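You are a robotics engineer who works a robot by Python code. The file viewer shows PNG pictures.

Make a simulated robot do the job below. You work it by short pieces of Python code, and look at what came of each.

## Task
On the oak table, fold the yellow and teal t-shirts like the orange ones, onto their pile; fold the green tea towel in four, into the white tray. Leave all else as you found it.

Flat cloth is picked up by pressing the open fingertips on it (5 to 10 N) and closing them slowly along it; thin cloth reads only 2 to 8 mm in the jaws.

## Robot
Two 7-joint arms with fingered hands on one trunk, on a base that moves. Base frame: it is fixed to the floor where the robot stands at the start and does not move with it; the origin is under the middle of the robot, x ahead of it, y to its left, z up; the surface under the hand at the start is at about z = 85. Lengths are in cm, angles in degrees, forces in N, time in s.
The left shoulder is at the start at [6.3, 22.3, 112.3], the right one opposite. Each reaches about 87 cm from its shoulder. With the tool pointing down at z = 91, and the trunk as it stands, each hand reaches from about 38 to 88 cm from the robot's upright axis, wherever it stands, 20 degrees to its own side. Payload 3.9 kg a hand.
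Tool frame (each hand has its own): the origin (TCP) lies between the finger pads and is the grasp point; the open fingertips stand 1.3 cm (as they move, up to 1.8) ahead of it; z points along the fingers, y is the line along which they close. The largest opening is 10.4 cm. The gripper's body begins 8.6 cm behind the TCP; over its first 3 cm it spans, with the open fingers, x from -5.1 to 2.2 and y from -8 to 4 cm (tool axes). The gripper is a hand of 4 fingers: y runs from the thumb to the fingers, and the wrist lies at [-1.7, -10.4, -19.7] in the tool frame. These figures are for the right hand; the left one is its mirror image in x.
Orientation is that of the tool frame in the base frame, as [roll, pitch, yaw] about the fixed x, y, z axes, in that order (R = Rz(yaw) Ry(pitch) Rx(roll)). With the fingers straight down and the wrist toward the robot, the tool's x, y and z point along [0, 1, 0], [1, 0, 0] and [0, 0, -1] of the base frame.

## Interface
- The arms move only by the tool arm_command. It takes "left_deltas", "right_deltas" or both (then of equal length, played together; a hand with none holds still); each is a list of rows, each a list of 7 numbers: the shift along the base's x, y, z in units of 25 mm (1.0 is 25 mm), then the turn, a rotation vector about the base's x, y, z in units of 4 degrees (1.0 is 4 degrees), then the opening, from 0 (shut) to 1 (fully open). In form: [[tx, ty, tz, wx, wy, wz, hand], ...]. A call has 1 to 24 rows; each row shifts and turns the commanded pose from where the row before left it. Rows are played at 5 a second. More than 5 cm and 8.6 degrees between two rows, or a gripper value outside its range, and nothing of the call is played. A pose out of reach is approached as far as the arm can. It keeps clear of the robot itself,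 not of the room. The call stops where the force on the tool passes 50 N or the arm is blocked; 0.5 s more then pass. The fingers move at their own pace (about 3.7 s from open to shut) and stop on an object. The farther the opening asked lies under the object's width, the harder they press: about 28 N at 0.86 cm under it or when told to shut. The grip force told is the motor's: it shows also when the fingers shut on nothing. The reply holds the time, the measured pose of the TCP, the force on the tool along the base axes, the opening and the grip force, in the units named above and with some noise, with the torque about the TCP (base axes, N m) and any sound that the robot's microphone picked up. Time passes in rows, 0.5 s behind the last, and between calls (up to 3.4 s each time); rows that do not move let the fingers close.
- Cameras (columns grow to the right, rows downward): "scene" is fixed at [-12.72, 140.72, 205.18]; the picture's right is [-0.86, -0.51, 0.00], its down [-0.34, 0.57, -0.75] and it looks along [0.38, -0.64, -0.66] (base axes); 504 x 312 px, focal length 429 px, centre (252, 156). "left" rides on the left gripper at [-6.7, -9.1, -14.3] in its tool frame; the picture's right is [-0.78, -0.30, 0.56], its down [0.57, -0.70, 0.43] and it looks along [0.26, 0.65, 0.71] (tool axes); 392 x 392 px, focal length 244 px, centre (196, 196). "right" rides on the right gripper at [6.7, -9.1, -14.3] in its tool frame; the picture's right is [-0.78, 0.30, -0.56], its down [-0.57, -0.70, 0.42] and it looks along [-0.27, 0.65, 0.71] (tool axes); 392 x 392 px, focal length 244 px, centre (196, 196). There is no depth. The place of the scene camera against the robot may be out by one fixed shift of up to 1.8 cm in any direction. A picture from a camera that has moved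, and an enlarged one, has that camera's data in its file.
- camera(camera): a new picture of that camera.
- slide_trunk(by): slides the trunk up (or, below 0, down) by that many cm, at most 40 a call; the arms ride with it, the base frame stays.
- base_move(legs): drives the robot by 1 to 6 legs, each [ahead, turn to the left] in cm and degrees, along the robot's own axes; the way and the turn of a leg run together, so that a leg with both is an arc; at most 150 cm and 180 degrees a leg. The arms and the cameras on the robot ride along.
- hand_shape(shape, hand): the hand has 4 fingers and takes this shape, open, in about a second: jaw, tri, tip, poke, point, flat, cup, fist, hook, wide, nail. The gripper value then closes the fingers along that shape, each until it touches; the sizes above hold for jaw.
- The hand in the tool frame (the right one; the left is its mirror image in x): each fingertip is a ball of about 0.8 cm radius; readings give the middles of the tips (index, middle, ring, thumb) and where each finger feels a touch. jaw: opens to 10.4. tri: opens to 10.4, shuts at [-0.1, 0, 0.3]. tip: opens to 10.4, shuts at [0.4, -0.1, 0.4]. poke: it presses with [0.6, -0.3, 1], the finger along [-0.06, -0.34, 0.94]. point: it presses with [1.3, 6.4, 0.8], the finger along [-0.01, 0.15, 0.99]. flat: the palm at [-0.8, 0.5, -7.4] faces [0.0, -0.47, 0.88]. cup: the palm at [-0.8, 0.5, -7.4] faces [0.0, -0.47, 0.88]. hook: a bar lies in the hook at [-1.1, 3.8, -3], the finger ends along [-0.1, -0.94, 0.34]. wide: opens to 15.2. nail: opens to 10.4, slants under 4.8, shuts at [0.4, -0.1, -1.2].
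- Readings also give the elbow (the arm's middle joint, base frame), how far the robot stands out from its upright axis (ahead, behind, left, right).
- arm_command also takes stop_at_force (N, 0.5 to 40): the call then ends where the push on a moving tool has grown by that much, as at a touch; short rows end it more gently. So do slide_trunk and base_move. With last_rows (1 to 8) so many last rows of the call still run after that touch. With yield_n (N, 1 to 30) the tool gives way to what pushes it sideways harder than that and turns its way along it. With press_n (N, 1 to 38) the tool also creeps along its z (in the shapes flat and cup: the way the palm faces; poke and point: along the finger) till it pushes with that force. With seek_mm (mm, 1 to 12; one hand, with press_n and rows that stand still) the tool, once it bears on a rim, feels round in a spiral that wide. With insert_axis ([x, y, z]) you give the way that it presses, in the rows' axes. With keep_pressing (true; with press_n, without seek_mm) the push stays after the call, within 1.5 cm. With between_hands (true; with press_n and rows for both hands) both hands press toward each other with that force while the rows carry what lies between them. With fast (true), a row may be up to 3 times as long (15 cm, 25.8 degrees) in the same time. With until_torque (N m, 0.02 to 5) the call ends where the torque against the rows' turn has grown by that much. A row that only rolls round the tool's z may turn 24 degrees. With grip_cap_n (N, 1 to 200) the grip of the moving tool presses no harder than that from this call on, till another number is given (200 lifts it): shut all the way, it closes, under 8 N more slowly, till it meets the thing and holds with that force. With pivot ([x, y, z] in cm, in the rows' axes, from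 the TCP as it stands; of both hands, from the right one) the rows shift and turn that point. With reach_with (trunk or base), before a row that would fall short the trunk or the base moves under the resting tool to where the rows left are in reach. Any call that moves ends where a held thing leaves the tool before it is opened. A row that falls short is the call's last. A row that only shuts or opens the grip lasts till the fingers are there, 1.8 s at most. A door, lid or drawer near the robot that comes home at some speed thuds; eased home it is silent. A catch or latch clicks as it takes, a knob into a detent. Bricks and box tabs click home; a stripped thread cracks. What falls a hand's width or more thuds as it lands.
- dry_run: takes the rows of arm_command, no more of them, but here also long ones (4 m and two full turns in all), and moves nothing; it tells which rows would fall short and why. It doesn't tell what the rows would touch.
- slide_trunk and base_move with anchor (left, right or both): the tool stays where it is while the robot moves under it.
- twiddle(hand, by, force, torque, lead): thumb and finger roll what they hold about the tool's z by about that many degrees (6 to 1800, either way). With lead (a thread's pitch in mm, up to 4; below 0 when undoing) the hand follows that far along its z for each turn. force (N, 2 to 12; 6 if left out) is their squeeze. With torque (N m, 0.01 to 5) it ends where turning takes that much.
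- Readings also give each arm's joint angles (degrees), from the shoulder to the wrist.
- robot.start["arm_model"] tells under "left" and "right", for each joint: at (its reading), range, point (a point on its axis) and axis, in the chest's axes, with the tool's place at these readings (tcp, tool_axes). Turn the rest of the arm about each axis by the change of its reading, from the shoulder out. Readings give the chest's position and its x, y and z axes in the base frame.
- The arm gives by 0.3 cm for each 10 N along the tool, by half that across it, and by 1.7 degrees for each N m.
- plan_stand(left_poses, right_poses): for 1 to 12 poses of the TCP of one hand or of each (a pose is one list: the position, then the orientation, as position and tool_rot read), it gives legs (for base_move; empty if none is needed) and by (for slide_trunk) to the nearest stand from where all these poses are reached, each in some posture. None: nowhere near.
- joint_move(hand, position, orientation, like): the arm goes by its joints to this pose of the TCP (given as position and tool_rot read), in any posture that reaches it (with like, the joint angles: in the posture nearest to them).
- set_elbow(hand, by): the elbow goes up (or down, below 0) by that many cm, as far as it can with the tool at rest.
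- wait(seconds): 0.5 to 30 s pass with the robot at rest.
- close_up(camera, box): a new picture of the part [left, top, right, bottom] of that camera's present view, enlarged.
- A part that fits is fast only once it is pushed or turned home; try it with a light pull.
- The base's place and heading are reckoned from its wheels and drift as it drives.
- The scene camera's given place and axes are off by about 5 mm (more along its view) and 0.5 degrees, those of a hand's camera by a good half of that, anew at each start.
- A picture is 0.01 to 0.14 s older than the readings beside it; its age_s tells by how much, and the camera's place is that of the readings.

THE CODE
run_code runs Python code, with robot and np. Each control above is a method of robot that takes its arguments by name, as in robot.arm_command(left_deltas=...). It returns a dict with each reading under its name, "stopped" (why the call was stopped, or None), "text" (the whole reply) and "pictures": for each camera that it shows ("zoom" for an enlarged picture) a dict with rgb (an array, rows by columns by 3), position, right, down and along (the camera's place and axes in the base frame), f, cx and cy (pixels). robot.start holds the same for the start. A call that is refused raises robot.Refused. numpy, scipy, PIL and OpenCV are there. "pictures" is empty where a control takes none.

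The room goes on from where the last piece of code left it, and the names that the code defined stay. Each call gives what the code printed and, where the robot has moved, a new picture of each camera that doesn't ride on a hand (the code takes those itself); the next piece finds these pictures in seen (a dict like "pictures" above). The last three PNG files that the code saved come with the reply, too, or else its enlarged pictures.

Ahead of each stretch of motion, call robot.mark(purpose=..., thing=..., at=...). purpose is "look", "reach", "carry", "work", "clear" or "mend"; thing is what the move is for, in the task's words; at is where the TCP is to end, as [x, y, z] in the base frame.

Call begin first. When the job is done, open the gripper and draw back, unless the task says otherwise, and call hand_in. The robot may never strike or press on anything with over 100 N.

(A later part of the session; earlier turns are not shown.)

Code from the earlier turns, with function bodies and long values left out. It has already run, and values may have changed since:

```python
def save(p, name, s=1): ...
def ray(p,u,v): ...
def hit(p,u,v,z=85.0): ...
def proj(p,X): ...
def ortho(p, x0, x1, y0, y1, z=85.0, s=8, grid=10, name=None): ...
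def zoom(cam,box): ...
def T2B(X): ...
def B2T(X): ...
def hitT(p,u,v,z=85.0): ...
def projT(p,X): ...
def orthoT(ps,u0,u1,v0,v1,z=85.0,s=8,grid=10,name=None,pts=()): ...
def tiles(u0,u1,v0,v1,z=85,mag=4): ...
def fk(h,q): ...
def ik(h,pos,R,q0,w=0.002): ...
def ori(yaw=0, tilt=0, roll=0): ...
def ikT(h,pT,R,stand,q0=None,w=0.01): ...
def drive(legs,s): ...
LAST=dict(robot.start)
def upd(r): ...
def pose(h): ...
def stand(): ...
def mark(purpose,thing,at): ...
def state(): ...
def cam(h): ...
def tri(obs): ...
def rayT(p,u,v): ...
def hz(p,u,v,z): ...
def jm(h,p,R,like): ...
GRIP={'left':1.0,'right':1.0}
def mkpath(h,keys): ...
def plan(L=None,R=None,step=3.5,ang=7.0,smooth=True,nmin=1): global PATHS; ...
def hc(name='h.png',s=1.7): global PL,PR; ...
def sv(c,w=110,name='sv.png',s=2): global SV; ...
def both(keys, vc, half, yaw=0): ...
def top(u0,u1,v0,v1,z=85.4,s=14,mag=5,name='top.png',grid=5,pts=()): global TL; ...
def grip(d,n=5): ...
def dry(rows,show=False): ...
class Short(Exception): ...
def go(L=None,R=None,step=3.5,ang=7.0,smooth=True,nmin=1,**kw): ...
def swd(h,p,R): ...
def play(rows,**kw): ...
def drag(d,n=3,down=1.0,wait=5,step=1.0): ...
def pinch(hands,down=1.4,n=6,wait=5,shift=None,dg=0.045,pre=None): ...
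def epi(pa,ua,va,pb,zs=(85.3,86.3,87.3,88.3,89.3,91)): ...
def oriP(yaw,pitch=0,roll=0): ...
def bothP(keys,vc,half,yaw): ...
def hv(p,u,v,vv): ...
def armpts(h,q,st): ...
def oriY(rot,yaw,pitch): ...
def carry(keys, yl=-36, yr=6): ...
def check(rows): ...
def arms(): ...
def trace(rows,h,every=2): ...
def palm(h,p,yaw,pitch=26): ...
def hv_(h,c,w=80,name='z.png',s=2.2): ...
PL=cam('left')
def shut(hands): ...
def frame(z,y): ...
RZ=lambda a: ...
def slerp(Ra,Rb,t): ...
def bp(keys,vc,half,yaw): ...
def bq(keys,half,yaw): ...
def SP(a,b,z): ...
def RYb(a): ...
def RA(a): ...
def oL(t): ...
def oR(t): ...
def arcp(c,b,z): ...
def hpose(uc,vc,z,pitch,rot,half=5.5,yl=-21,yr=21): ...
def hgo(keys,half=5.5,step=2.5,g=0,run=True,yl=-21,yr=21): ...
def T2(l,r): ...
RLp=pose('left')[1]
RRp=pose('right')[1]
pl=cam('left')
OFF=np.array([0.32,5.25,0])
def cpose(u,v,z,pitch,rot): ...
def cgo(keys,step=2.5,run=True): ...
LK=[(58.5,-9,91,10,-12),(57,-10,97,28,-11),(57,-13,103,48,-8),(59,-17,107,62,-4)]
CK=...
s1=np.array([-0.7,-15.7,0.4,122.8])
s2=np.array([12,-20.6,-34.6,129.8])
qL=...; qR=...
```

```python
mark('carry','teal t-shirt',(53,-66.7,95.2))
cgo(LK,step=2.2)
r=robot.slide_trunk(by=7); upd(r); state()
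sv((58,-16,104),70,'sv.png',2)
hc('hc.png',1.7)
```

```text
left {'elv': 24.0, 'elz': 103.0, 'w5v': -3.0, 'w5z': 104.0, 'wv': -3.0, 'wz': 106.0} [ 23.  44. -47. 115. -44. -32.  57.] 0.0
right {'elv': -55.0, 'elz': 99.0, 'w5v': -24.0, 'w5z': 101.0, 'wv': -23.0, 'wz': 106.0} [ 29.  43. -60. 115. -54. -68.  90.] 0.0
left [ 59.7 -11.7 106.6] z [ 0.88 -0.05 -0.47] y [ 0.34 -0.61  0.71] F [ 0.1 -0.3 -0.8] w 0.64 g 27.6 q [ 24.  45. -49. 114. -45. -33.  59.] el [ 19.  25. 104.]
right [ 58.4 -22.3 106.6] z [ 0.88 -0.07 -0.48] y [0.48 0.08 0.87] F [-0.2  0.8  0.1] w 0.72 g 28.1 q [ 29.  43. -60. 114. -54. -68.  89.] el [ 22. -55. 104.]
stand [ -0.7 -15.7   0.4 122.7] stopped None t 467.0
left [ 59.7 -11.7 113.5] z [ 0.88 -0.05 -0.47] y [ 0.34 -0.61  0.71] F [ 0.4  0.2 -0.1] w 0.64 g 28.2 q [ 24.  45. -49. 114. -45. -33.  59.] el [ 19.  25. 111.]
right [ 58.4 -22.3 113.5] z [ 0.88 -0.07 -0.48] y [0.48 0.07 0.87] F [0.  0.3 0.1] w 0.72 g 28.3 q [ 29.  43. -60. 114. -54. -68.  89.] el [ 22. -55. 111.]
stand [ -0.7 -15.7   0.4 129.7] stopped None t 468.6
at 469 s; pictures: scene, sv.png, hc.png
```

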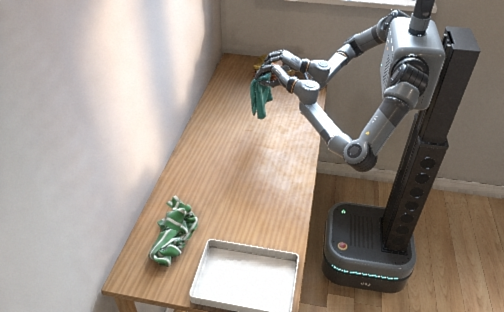

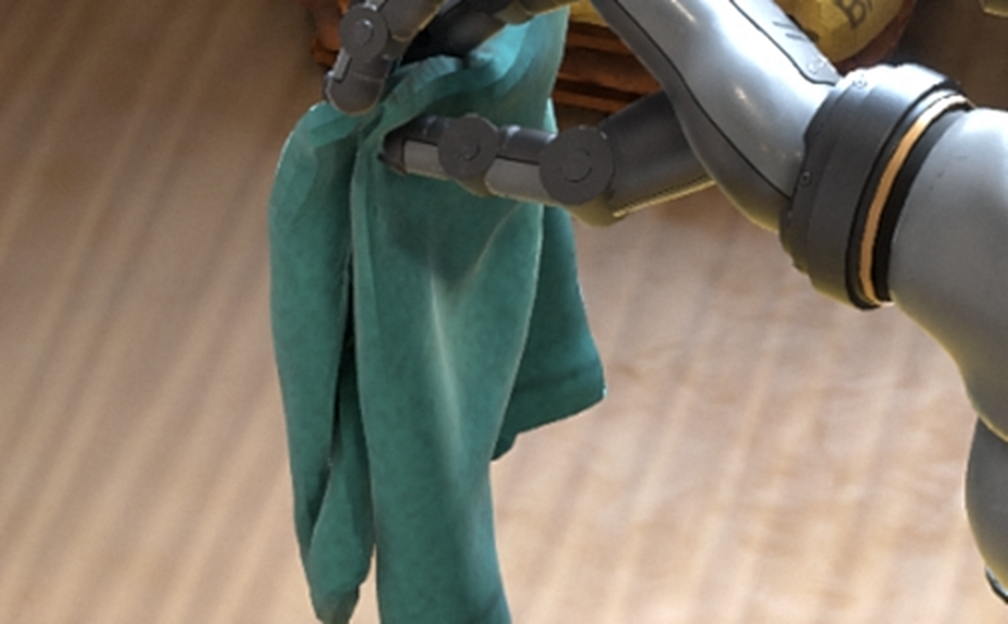

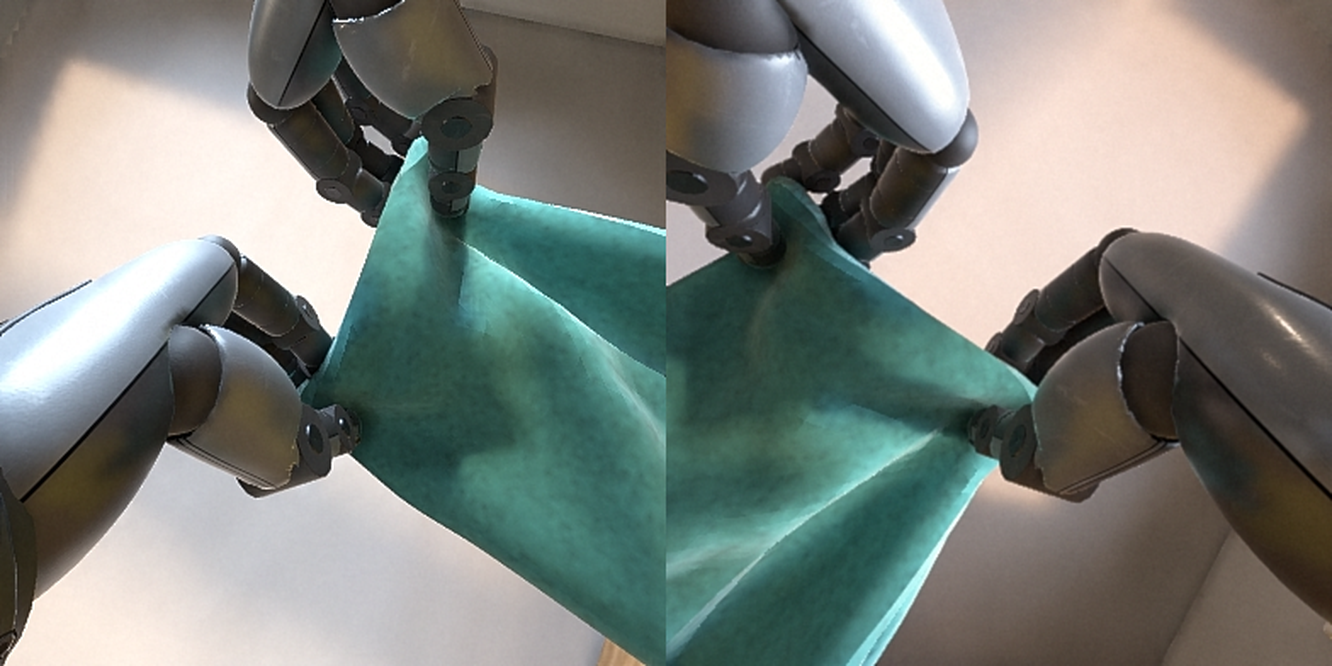

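```python
sv((60,-12,102),70,'sv.png',2)
g=SV['rgb'].astype(int); m=(g[:,:,1]>g[:,:,0]+15)&(g[:,:,2]>g[:,:,0]+5)
ys,xs=np.nonzero(m)
for x0 in range(xs.min(),xs.max(),8):
    k=(xs>=x0)&(xs<x0+8)
    y=ys[k].max(); x=xs[k][ys[k].argmax()]
    print(x*2,y*2,hv(SV,x,y,-9).round(1),hv(SV,x,y,-25).round(1))
```

```text
376 326 [ 63.2  -9.  103.1] [ 66.4 -25.   91.9]
392 458 [62.8 -9.  98.5] [ 65.9 -25.   86.8]
398 478 [62.6 -9.  97.8] [ 65.7 -25.   86. ]
418 480 [62.  -9.  97.8] [ 65. -25.  86.]
428 476 [61.7 -9.  98. ] [ 64.7 -25.   86.2]
442 452 [61.3 -9.  98.9] [ 64.2 -25.   87.2]
472 538 [60.3 -9.  95.9] [ 63.2 -25.   83.9]
488 546 [59.8 -9.  95.6] [ 62.7 -25.   83.7]
504 550 [59.4 -9.  95.6] [ 62.1 -25.   83.6]
506 550 [59.3 -9.  95.6] [ 62.1 -25.   83.6]
522 550 [58.8 -9.  95.6] [ 61.5 -25.   83.7]
538 546 [58.3 -9.  95.9] [ 61.  -25.   83.9]
554 538 [57.9 -9.  96.2] [ 60.5 -25.   84.3]
570 528 [57.4 -9.  96.7] [ 59.9 -25.   84.8]
586 512 [56.9 -9.  97.3] [ 59.4 -25.   85.5]
602 302 [ 56.6  -9.  104.8] [ 59.1 -25.   93.8]
618 298 [ 56.2  -9.  105. ] [ 58.6 -25.   94. ]
634 292 [ 55.7  -9.  105.3] [ 58.1 -25.   94.3]
650 288 [ 55.2  -9.  105.5] [ 57.5 -25.   94.5]
666 280 [ 54.8  -9.  105.8] [ 57.  -25.   94.9]
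682 272 [ 54.3  -9.  106.1] [ 56.5 -25.   95.3]
at 470 s; pictures: sv.png
```

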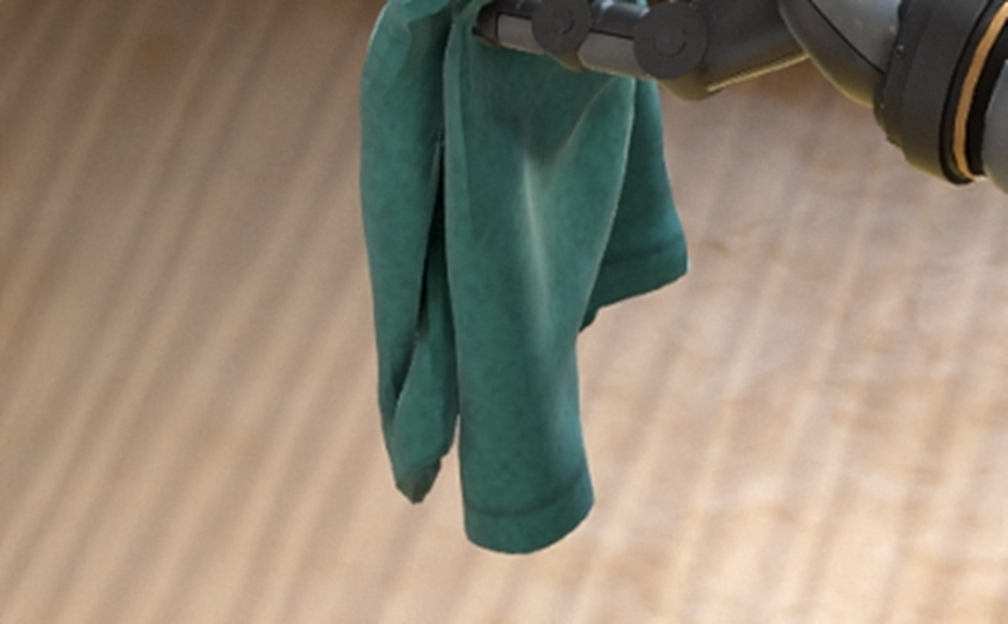

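```python
r=robot.base_move(legs=[[4,-18],[9.6,-17]]); upd(r); state()
CK=[(63.5,-61,113.6,60,-24),(70.5,-67,112.3,55,-4),(71.3,-67.6,111.3,55,3)]
print(cgo(CK,run=False))
sv((61,-62,95),70,'sv.png',2)
```

```text
left [ 63.5 -51.8 113.6] z [ 0.69 -0.55 -0.47] y [-0.07 -0.7   0.71] F [-0.1 -0.6 -0.5] w 0.55 g 28.3 q [ 24.  45. -49. 114. -45. -33.  59.] el [ 51.   1. 111.]
right [ 56.4 -59.7 113.6] z [ 0.68 -0.56 -0.47] y [ 0.43 -0.21  0.88] F [ 0.6  0.6 -0.2] w 0.72 g 27.9 q [ 29.  43. -59. 114. -54. -68.  90.] el [  8. -65. 111.]
stand [ 11.5 -20.5 -34.7 129.7] stopped None t 472.5
left {'elv': -22.0, 'elz': 109.0, 'w5v': -56.0, 'w5z': 110.0, 'wv': -56.0, 'wz': 116.0} [ 49.   7. -52.  66. -43. -72.  59.] 0.0
right {'elv': -71.0, 'elz': 111.0, 'w5v': -76.0, 'w5z': 108.0, 'wv': -70.0, 'wz': 114.0} [ 65.  53. -77.  72. -90. -19. 169.] 6.8
True
at 473 s; pictures: scene, sv.png
```

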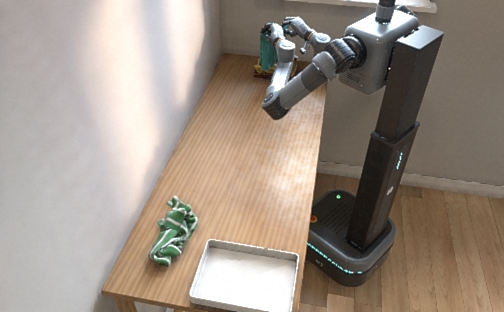

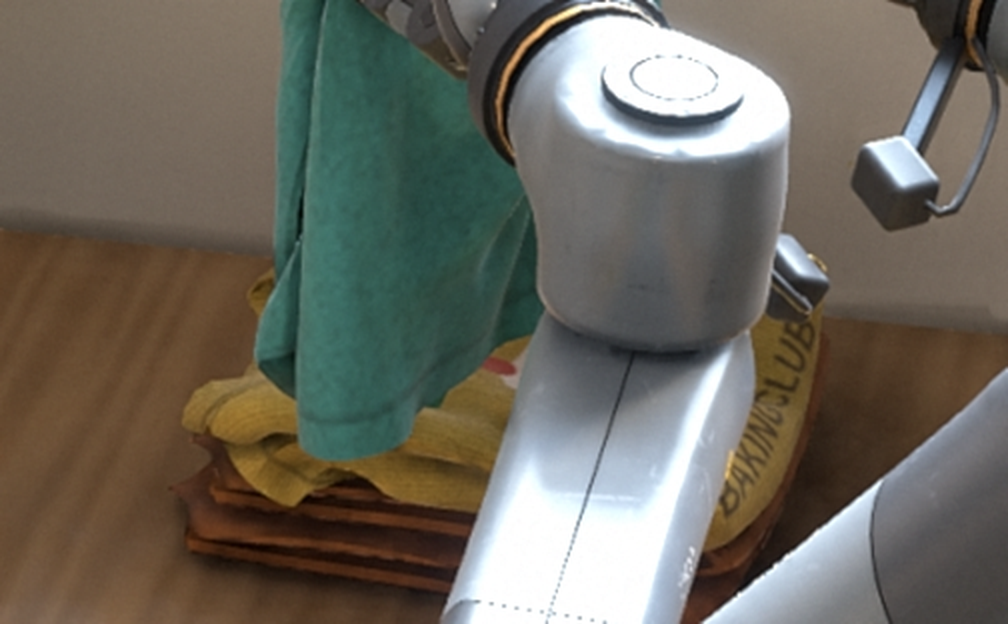

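```python
cgo([(63.5,-60.5,113.8,60,-26),(68,-65,113.3,57,-13)],step=2.5)
print(cgo([(70.8,-67.3,112.2,55,-2),(71.3,-67.6,111.3,55,3)],run=False))
```

```text
left {'elv': -14.0, 'elz': 110.0, 'w5v': -49.0, 'w5z': 110.0, 'wv': -48.0, 'wz': 116.0} [ 41.  20. -52.  88. -40. -60.  53.] 0.0
right {'elv': -69.0, 'elz': 111.0, 'w5v': -72.0, 'w5z': 108.0, 'wv': -68.0, 'wz': 114.0} [ 39.  49. -46.  83. -77. -12. 134.] 0.2
left [ 69.5 -60.  113.3] z [ 0.82 -0.2  -0.54] y [ 0.29 -0.67  0.68] F [ 0.1  0.3 -0.9] w 0.52 g 28.6 q [ 41.  20. -52.  88. -40. -60.  53.] el [ 51. -14. 110.]
right [ 66.5 -70.  113.3] z [ 0.82 -0.19 -0.55] y [ 0.55 -0.02  0.83] F [-0.2  0.1  0.1] w 0.72 g 28.0 q [ 38.  48. -44.  83. -80. -11. 136.] el [ 10. -68. 116.]
stand [ 11.5 -20.5 -34.7 129.7] stopped None t 476.0
left {'elv': -22.0, 'elz': 110.0, 'w5v': -56.0, 'w5z': 110.0, 'wv': -56.0, 'wz': 116.0} [ 50.   7. -52.  66. -43. -73.  60.] 0.0
right {'elv': -71.0, 'elz': 116.0, 'w5v': -76.0, 'w5z': 112.0, 'wv': -70.0, 'wz': 115.0} [ 65.  53. -77.  72. -90. -19. 169.] 6.8
True
at 477 s; pictures: scene
```

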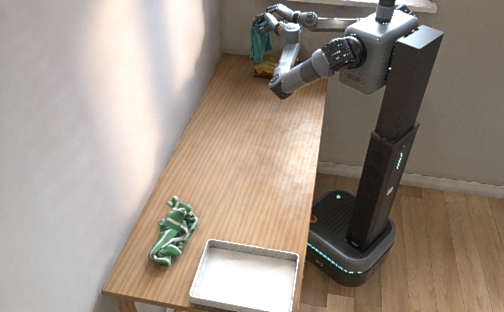

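```python
st=np.array(stand(),float); q0=np.array(LAST['right_joint angles'])
for k in [(68,-65,113.3,57,-13),(70.8,-67.3,112.2,55,-2),(71.3,-67.6,111.3,55,2),(60.5,-67.1,102.6,52,-3),(53,-66.7,95.2,42,-4)]:
    l,r_=cpose(*k); print(k)
    for seed in ([38,48,-44,83,-80,-11,136],[30,38,-30,83,-40,-5,85],[25,30,-20,80,-20,10,55],[45,55,-55,80,-110,-20,165]):
        b=ikT('right',r_[0],r_[1],st,np.array(seed,float)); print('   ',b[0].round(),round(b[1],2),b[2].round())
```

```text
(68, -65, 113.3, 57, -13)
    [ 39.  48. -44.  82. -81. -11. 137.] 0.0 [ 10. -68. 116.]
    [ 28.  32. -30.  85. -45.  -5.  81.] 0.01 [ 11. -63. 109.]
    [ 27.  29. -29.  88. -23.  -8.  55.] 0.01 [ 11. -61. 108.]
    [ 45.  53. -55.  83. -78. -16. 143.] 0.07 [ 10. -70. 119.]
(70.8, -67.3, 112.2, 55, -2)
    [ 63.  54. -74.  73. -90. -18. 169.] 4.26 [ 15. -71. 125.]
    [ 38.  30. -30.  65. -36.  15.  75.] 0.02 [ 16. -64. 112.]
    [ 40.  34. -37.  69. -18.  11.  63.] 0.01 [ 15. -65. 113.]
    [ 63.  54. -74.  73. -90. -18. 169.] 4.26 [ 15. -71. 125.]
(71.3, -67.6, 111.3, 55, 2)
    [ 65.  53. -77.  72. -90. -18. 169.] 6.38 [ 15. -71. 125.]
    [ 42.  28. -30.  58. -33.  23.  72.] 0.03 [ 17. -63. 113.]
    [ 43.  32. -37.  60. -19.  20.  64.] 0.02 [ 17. -65. 114.]
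    [ 65.  53. -77.  72. -90. -18. 169.] 6.38 [ 15. -71. 125.]
(60.5, -67.1, 102.6, 52, -3)
    [ 57.  65. -85.  84. -91. -30. 169.] 3.51 [  9. -72. 125.]
    [ 17.  33. -23.  79. -38.  18.  69.] 0.02 [  6. -61. 107.]
    [ 18.  37. -29.  82. -22.  14.  57.] 0.0 [  6. -62. 108.]
    [ 57.  65. -85.  84. -91. -30. 169.] 3.51 [  9. -72. 125.]
(53, -66.7, 95.2, 42, -4)
    [ 54.  70. -92.  89. -91. -29. 169.] 2.91 [  6. -72. 126.]
    [  7.  41. -26.  85. -40.  16.  73.] 0.01 [ -0. -61. 108.]
    [  9.  45. -32.  88. -22.  11.  60.] 0.01 [ -1. -62. 109.]
    [ 54.  70. -92.  89. -91. -30. 169.] 2.9 [  6. -72. 126.]
at 477 s; pictures: none, as the robot has not moved
```

```python
r=robot.set_elbow(hand='right',by=-7); upd(r); state()
ok=cgo([(70.5,-67.2,112.6,55,-3),(71.3,-67.6,111.6,55,2)],step=2)
print(ok)
sv((66,-66,97),60,'sv.png',2)
hc('hc.png',1.7)
```

```text
left [ 69.5 -60.  113.3] z [ 0.82 -0.19 -0.55] y [ 0.3  -0.67  0.68] F [ 0.2 -0.1 -0.8] w 0.49 g 28.1 q [ 42.  20. -52.  88. -40. -61.  53.] el [ 51. -15. 110.]
right [ 66.5 -70.  113.3] z [ 0.82 -0.19 -0.55] y [ 0.55 -0.02  0.83] F [-0.   0.2  0. ] w 0.72 g 28.5 q [ 28.  33. -30.  86. -45.  -5.  81.] el [ 11. -63. 109.]
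stand [ 11.5 -20.5 -34.7 129.7] stopped None t 478.6
left {'elv': -22.0, 'elz': 110.0, 'w5v': -56.0, 'w5z': 111.0, 'wv': -56.0, 'wz': 117.0} [ 49.   8. -52.  67. -42. -72.  59.] 0.0
right {'elv': -64.0, 'elz': 109.0, 'w5v': -75.0, 'w5z': 109.0, 'wv': -76.0, 'wz': 115.0} [ 41.  28. -29.  58. -37.  23.  74.] 0.0
left [ 71.4 -62.3 111.7] z [ 0.82  0.03 -0.57] y [ 0.48 -0.57  0.66] F [ 0.6 -0.6 -0.9] w 0.49 g 27.9 q [ 49.   7. -52.  68. -43. -72.  58.] el [ 49. -22. 112.]
right [ 71.1 -73.  111.6] z [ 0.82  0.02 -0.57] y [0.57 0.12 0.82] F [-0.3  0.4  0.3] w 0.72 g 27.7 q [ 41.  28. -28.  58. -38.  23.  74.] el [ 18. -63. 112.]
stand [ 11.5 -20.5 -34.7 129.7] stopped None t 480.3
True
at 481 s; pictures: scene, sv.png, hc.png
```

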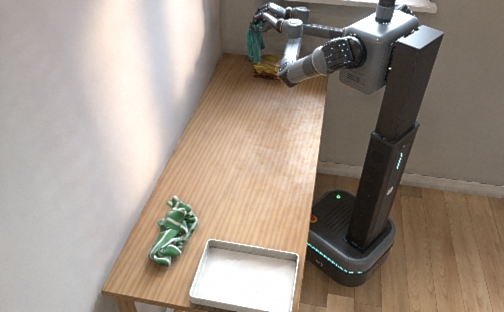

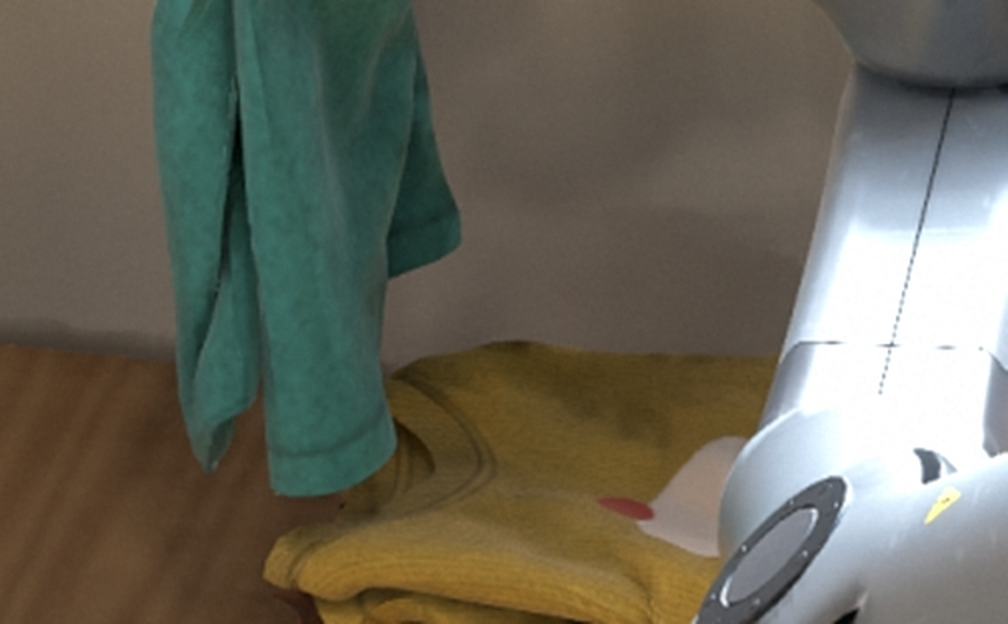

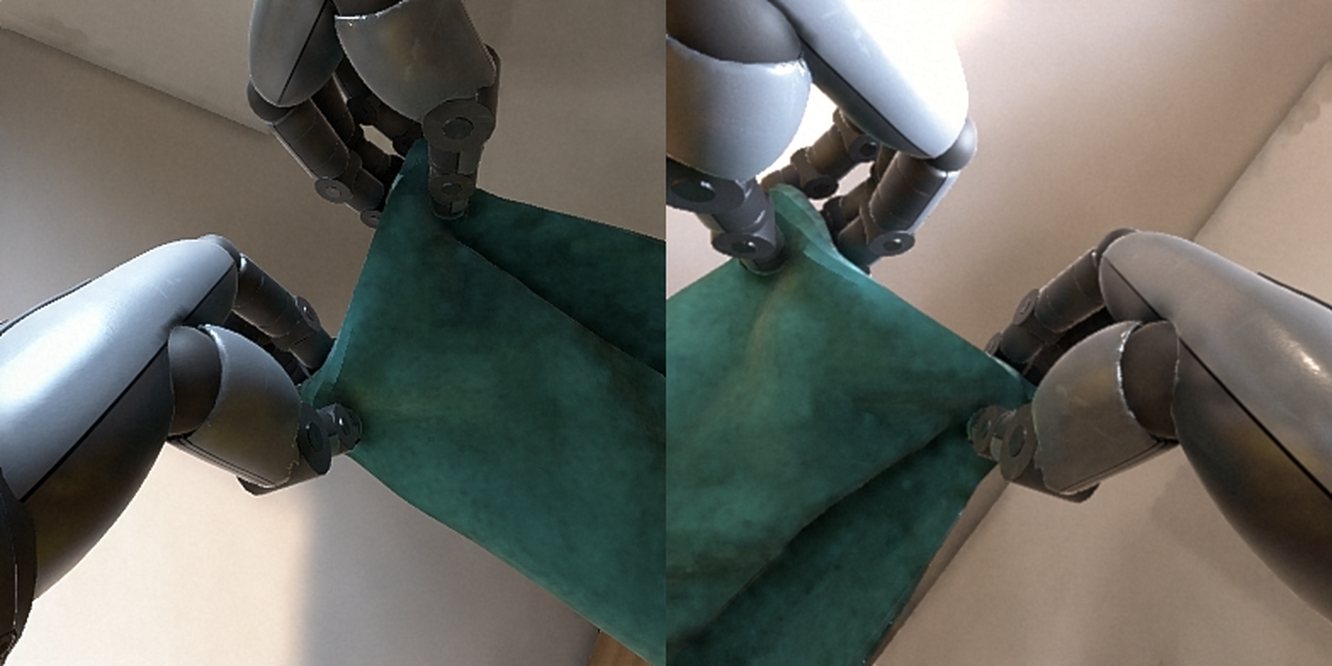

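```python
for px,v in [((330,495),-59.5),((210,470),-61.5),((455,245),-75)]: print(hv(SV,px[0]/2,px[1]/2,v).round(1))
ok=cgo([(69.3,-67.5,109.4,55,2),(65,-67.3,106.4,54,1),(60.5,-67.1,102.7,52,-1)],step=1.8)
sv((64,-66,95),60,'sv.png',2)
hc('hc.png',1.7)
```

```text
[ 70.3 -59.5  93.7]
[ 74.5 -61.5  93. ]
[ 69.  -75.   94.4]
left {'elv': -22.0, 'elz': 108.0, 'w5v': -56.0, 'w5z': 103.0, 'wv': -56.0, 'wz': 109.0} [ 39.   3. -61.  71. -50. -77.  65.] 0.0
right {'elv': -63.0, 'elz': 107.0, 'w5v': -75.0, 'w5z': 101.0, 'wv': -76.0, 'wz': 107.0} [ 18.  32. -23.  77. -40.  21.  71.] 0.0
left [ 60.9 -61.9 102.6] z [ 0.79 -0.01 -0.62] y [ 0.49 -0.6   0.63] F [ 0.3 -0.5 -0.2] w 0.49 g 28.1 q [ 39.   3. -62.  71. -49. -77.  65.] el [ 44. -20. 108.]
right [ 60.2 -72.3 102.7] z [ 0.79 -0.01 -0.61] y [0.61 0.1  0.78] F [-0.2 -0.   0.1] w 0.72 g 27.4 q [ 18.  33. -23.  77. -39.  21.  70.] el [  7. -61. 107.]
stand [ 11.5 -20.5 -34.8 129.7] stopped None t 484.1
at 484 s; pictures: scene, sv.png, hc.png
```

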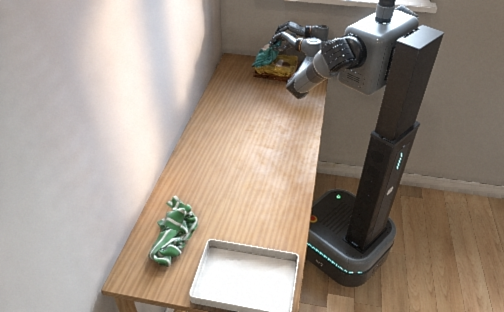

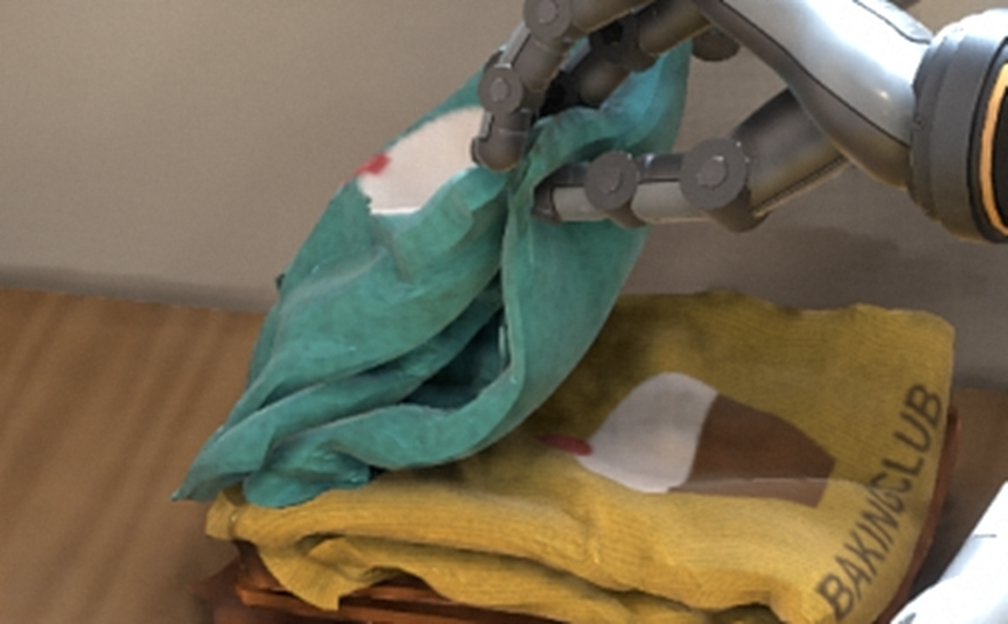

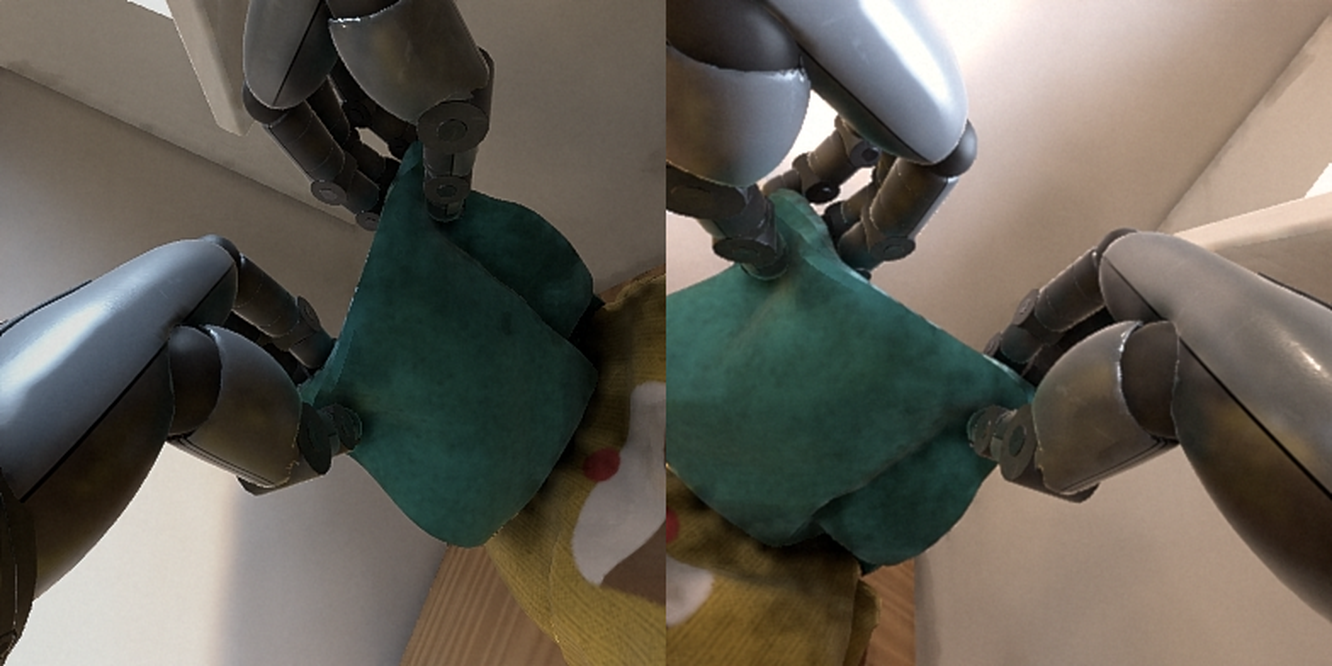

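```python
ok=cgo([(56.8,-66.9,99.0,48,-2),(54.4,-66.8,96.4,44,-2),(53.0,-66.7,95.0,42,-2)],step=1.5)
sv((62,-66,93),60,'sv.png',2)
hc('hc.png',1.7)
```

```text
left {'elv': -20.0, 'elz': 106.0, 'w5v': -54.0, 'w5z': 99.0, 'wv': -54.0, 'wz': 105.0} [ 31.  -2. -65.  69. -48. -78.  70.] 0.0
right {'elv': -61.0, 'elz': 107.0, 'w5v': -73.0, 'w5z': 97.0, 'wv': -75.0, 'wz': 103.0} [  8.  40. -26.  83. -41.  19.  74.] 0.0
left [ 53.4 -61.5  95. ] z [ 0.67 -0.03 -0.74] y [ 0.58 -0.61  0.54] F [ 1.2 -0.2 -0.2] w 0.46 g 28.1 q [ 31.  -2. -65.  70. -49. -78.  70.] el [ 40. -19. 105.]
right [ 52.4 -71.9  94.9] z [ 0.67 -0.02 -0.74] y [0.74 0.08 0.67] F [-0.1 -0.2  0.4] w 0.7 g 27.9 q [  7.  39. -24.  83. -43.  20.  75.] el [  0. -61. 107.]
stand [ 11.5 -20.5 -34.7 129.7] stopped None t 486.2
at 487 s; pictures: scene, sv.png, hc.png
```

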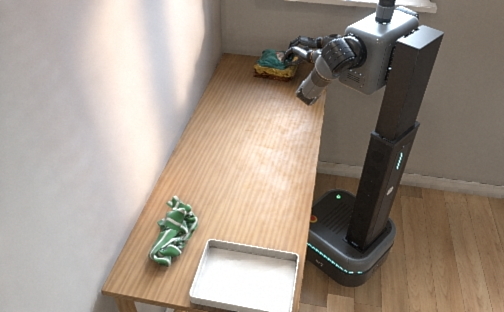

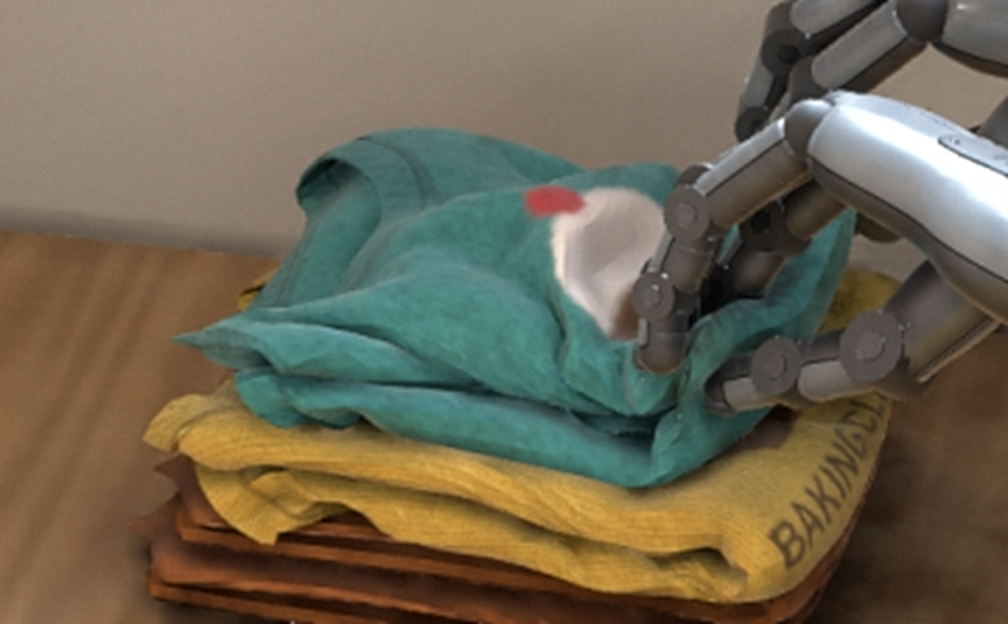

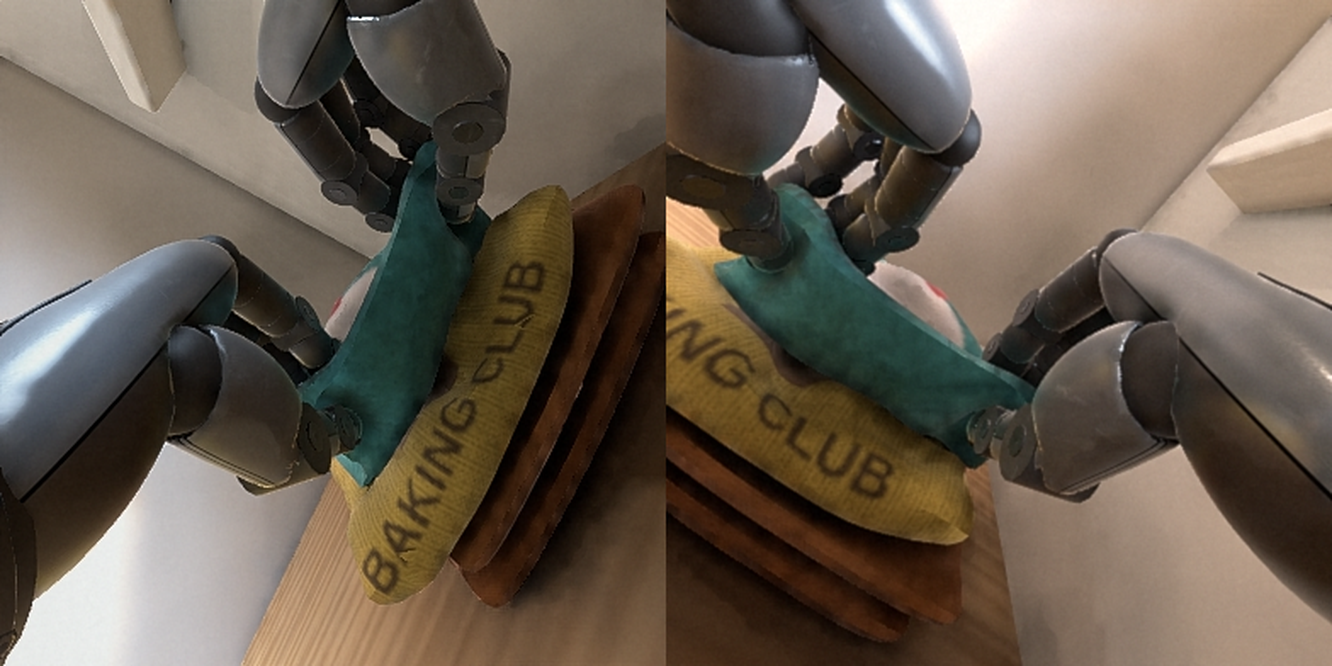

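```python
cgo([(52.2,-66.1,94.7,42,-2)],step=1.0)
mark('clear','teal t-shirt',(46.5,-63.5,100))
grip({'left':0.3,'right':0.3},4)
ok=cgo([(49.3,-65.8,95.3,38,-4,0.3),(46.3,-63.5,100,28,-10,0.3)],step=1.8)
print(ok)
sv((62,-66,93),60,'sv.png',2)
hc('hc.png',1.7)
```

```text
left {'elv': -19.0, 'elz': 105.0, 'w5v': -52.0, 'w5z': 98.0, 'wv': -53.0, 'wz': 104.0} [ 30.  -2. -66.  71. -49. -79.  70.] 0.0
right {'elv': -61.0, 'elz': 107.0, 'w5v': -73.0, 'w5z': 97.0, 'wv': -74.0, 'wz': 102.0} [  6.  40. -24.  84. -44.  20.  75.] 0.0
left [ 52.8 -60.9  94.7] z [ 0.67 -0.03 -0.74] y [ 0.58 -0.61  0.54] F [ 1.2 -0.5  0. ] w 0.46 g 27.6 q [ 30.  -2. -66.  71. -49. -79.  70.] el [ 40. -19. 105.]
right [ 51.7 -71.3  94.8] z [ 0.67 -0.02 -0.75] y [0.75 0.08 0.66] F [0.2 0.2 0.3] w 0.7 g 28.5 q [  6.  40. -24.  85. -44.  19.  75.] el [ -1. -61. 107.]
stand [ 11.5 -20.5 -34.8 129.7] stopped None t 491.8
left {'elv': -19.0, 'elz': 104.0, 'w5v': -52.0, 'w5z': 98.0, 'wv': -53.0, 'wz': 104.0} [ 23.   1. -62.  96. -37. -82.  52.] 0.0
right {'elv': -69.0, 'elz': 107.0, 'w5v': -72.0, 'w5z': 97.0, 'wv': -73.0, 'wz': 103.0} [ 15.  80. -49. 114. -32. -10.  98.] 0.1
left [ 47.4 -58.3 100. ] z [ 0.47 -0.08 -0.88] y [ 0.6  -0.7   0.38] F [ 0.7 -0.   0. ] w 2.96 g 0.0 q [ 23.   1. -63.  96. -37. -83.  52.] el [ 39. -16. 104.]
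right [ 45.1 -68.6  99.9] z [ 0.46 -0.08 -0.88] y [ 0.88 -0.05  0.47] F [-0.1 -0.1  0.5] w 3.13 g 0.0 q [ 15.  81. -50. 114. -36. -10. 103.] el [ -6. -69. 124.]
stand [ 11.5 -20.5 -34.7 129.7] stopped None t 495.8
True
at 496 s; pictures: scene, sv.png, hc.png
```

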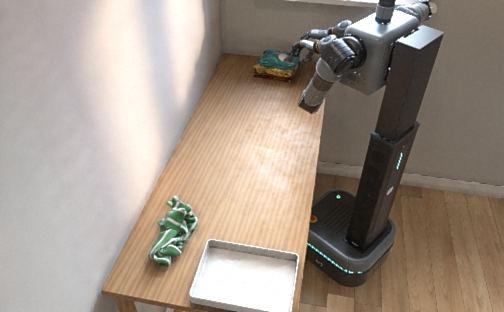

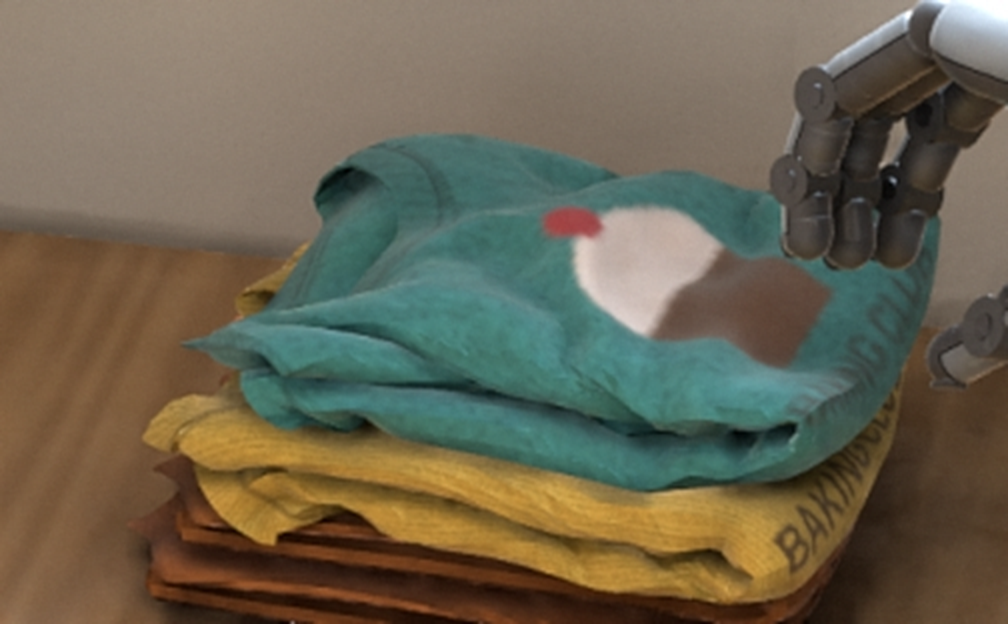

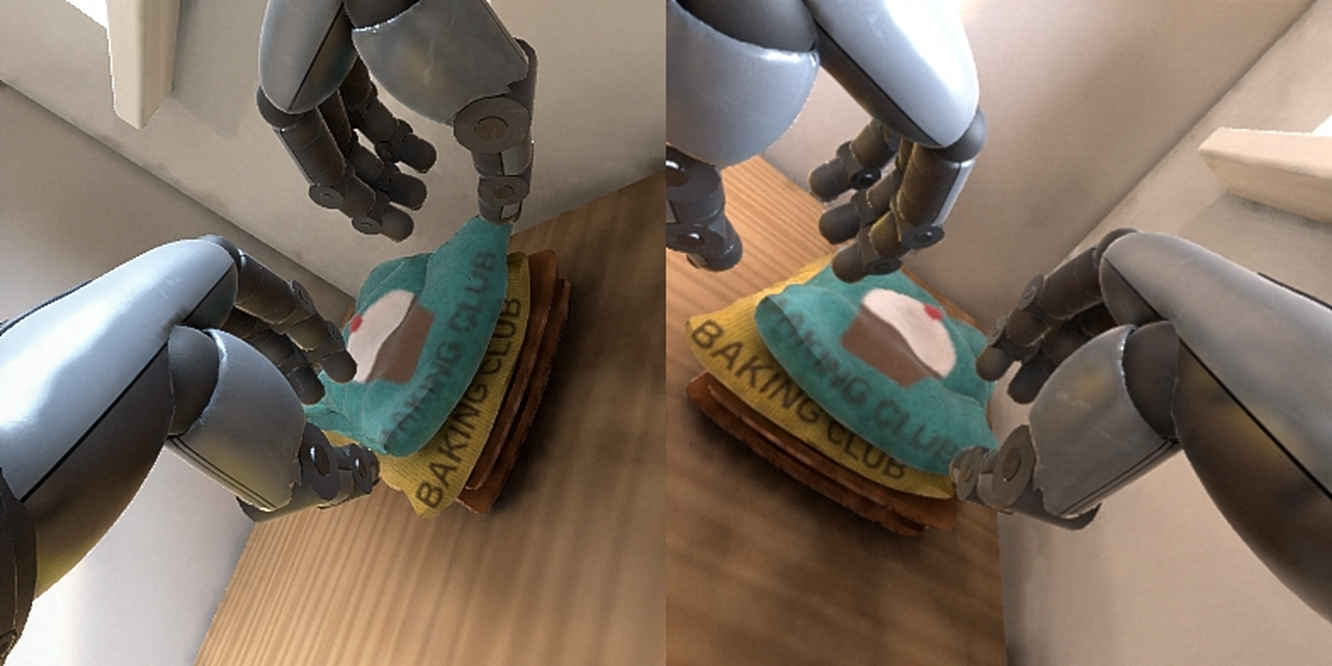

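```python
state()
hv_('left',(58,-66,93),170,'z.png',2.2)
hv_('right',(58,-66,93),190,'z2.png',2.2)
sv((61,-66,92),50,'sv.png',2)
```

```text
left [ 47.4 -58.3 100. ] z [ 0.47 -0.08 -0.88] y [ 0.6  -0.7   0.38] F [ 0.7 -0.   0. ] w 2.96 g 0.0 q [ 23.   1. -63.  96. -37. -83.  52.] el [ 39. -16. 104.]
right [ 45.1 -68.6  99.9] z [ 0.46 -0.08 -0.88] y [ 0.88 -0.05  0.47] F [-0.1 -0.1  0.5] w 3.13 g 0.0 q [ 15.  81. -50. 114. -36. -10. 103.] el [ -6. -69. 124.]
stand [ 11.5 -20.5 -34.7 129.7] stopped None t 495.8
left [230. 210.]
right [136. 202.]
at 496 s; pictures: z.png, z2.png, sv.png
```

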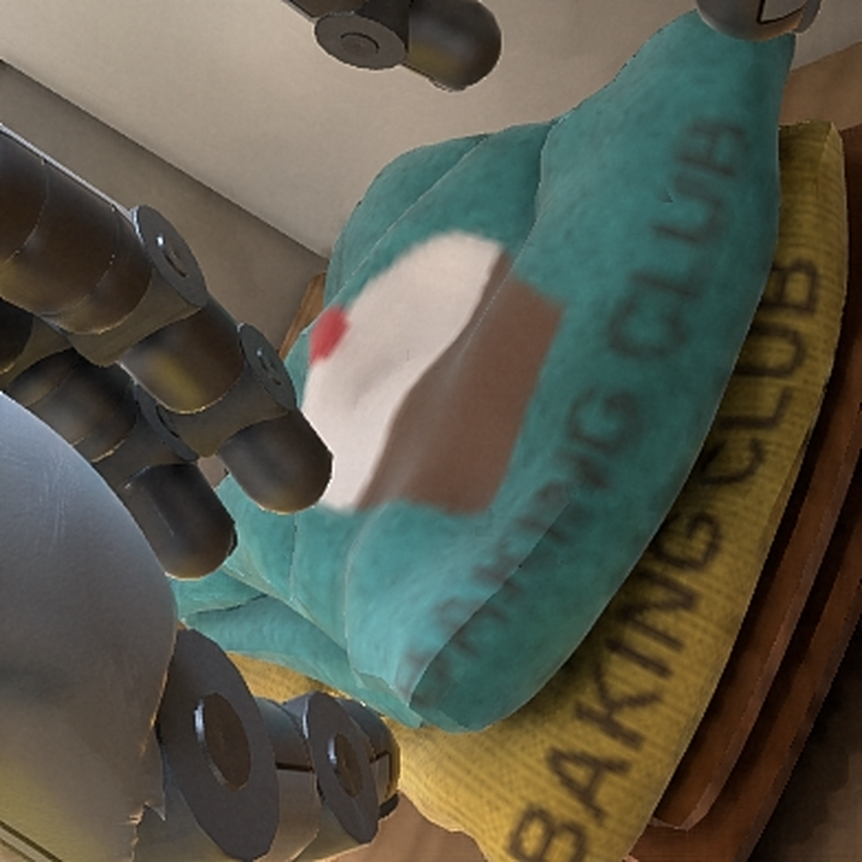

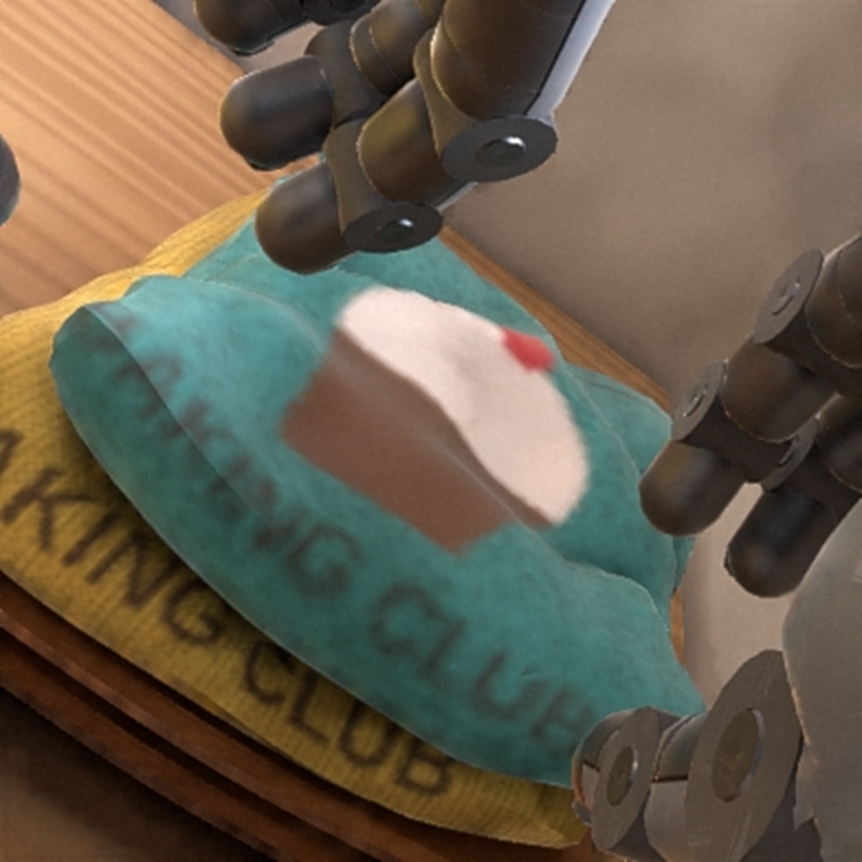

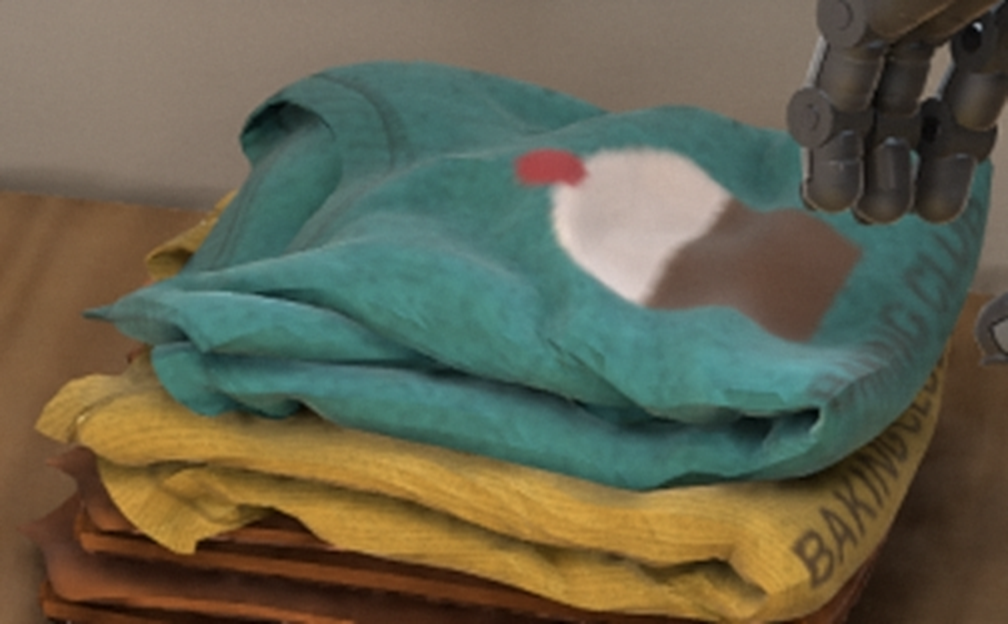

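```python
for nm,l,r_ in [('cherry',(355,325),(933,313)),('cupBL',(411,383),(843,338)),('cupBR',(434,319),(908,388)),('tealFoldL',(385,447),(767,297)),('tealLastB',(485,258),(945,452)),('yelFirstB',(430,495),(700,330)),('yelLastB',(512,307),(895,470)),('yelFoldL',(428,518),(686,318))]:
    print(nm,T2(l,r_))
print('cherry w/ scene',tri([rayT(PL,355/1.7,325/1.7),rayT(SV,550/2,168/2)]))
print('foldL w/ scene',tri([rayT(PL,385/1.7,447/1.7),rayT(SV,820/2,410/2)]))
for nm,px,z in [('collar L tip',(88,315),94),('collar R',(243,135),95),('far edge',(420,62),95.5),('far edge2',(680,105),95.5),('hem L',(200,412),92),('left low',(640,490),92),('yel collar L',(38,428),91),('yel fold L',(760,620),89.5)]:
    print(nm,hz(SV,px[0]/2,px[1]/2,z).round(1))
```

```text
cherry (array([ 56.67, -66.16,  97.19]), [0.05, 0.05])
cupBL (array([ 49.78, -62.04,  95.83]), [0.17, 0.17])
cupBR (array([ 50.5 , -66.55,  95.16]), [0.02, 0.02])
tealFoldL (array([ 48.88, -58.24,  96.3 ]), [0.04, 0.04])
tealLastB (array([ 46.19, -68.73,  96.17]), [0.08, 0.08])
yelFirstB (array([ 47.61, -57.01,  93.93]), [0.04, 0.04])
yelLastB (array([ 47.26, -68.09,  92.69]), [0.07, 0.07])
yelFoldL (array([ 48.74, -56.06,  92.94]), [0.13, 0.13])
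cherry w/ scene (array([ 60.14, -67.51,  95.71]), [0.18, 0.18])
foldL w/ scene (array([ 51.85, -58.64,  94.36]), [0.15, 0.15])
collar L tip [ 71.1 -60.2  94. ]
collar R [ 68.5 -68.7  95. ]
far edge [ 64.4 -72.7  95.5]
far edge2 [ 57.2 -71.6  95.5]
hem L [ 67.9 -59.3  92. ]
left low [ 56.2 -57.6  92. ]
yel collar L [ 72.3 -59.4  91. ]
yel fold L [ 52.7 -56.   89.5]
at 496 s; pictures: none, as the robot has not moved
```

```python
top(28,98,15,80,z=85.8,s=13)
sv((80,47,87),70,'sv.png',2)
```

```text
at 496 s; pictures: top.png, sv.png
```

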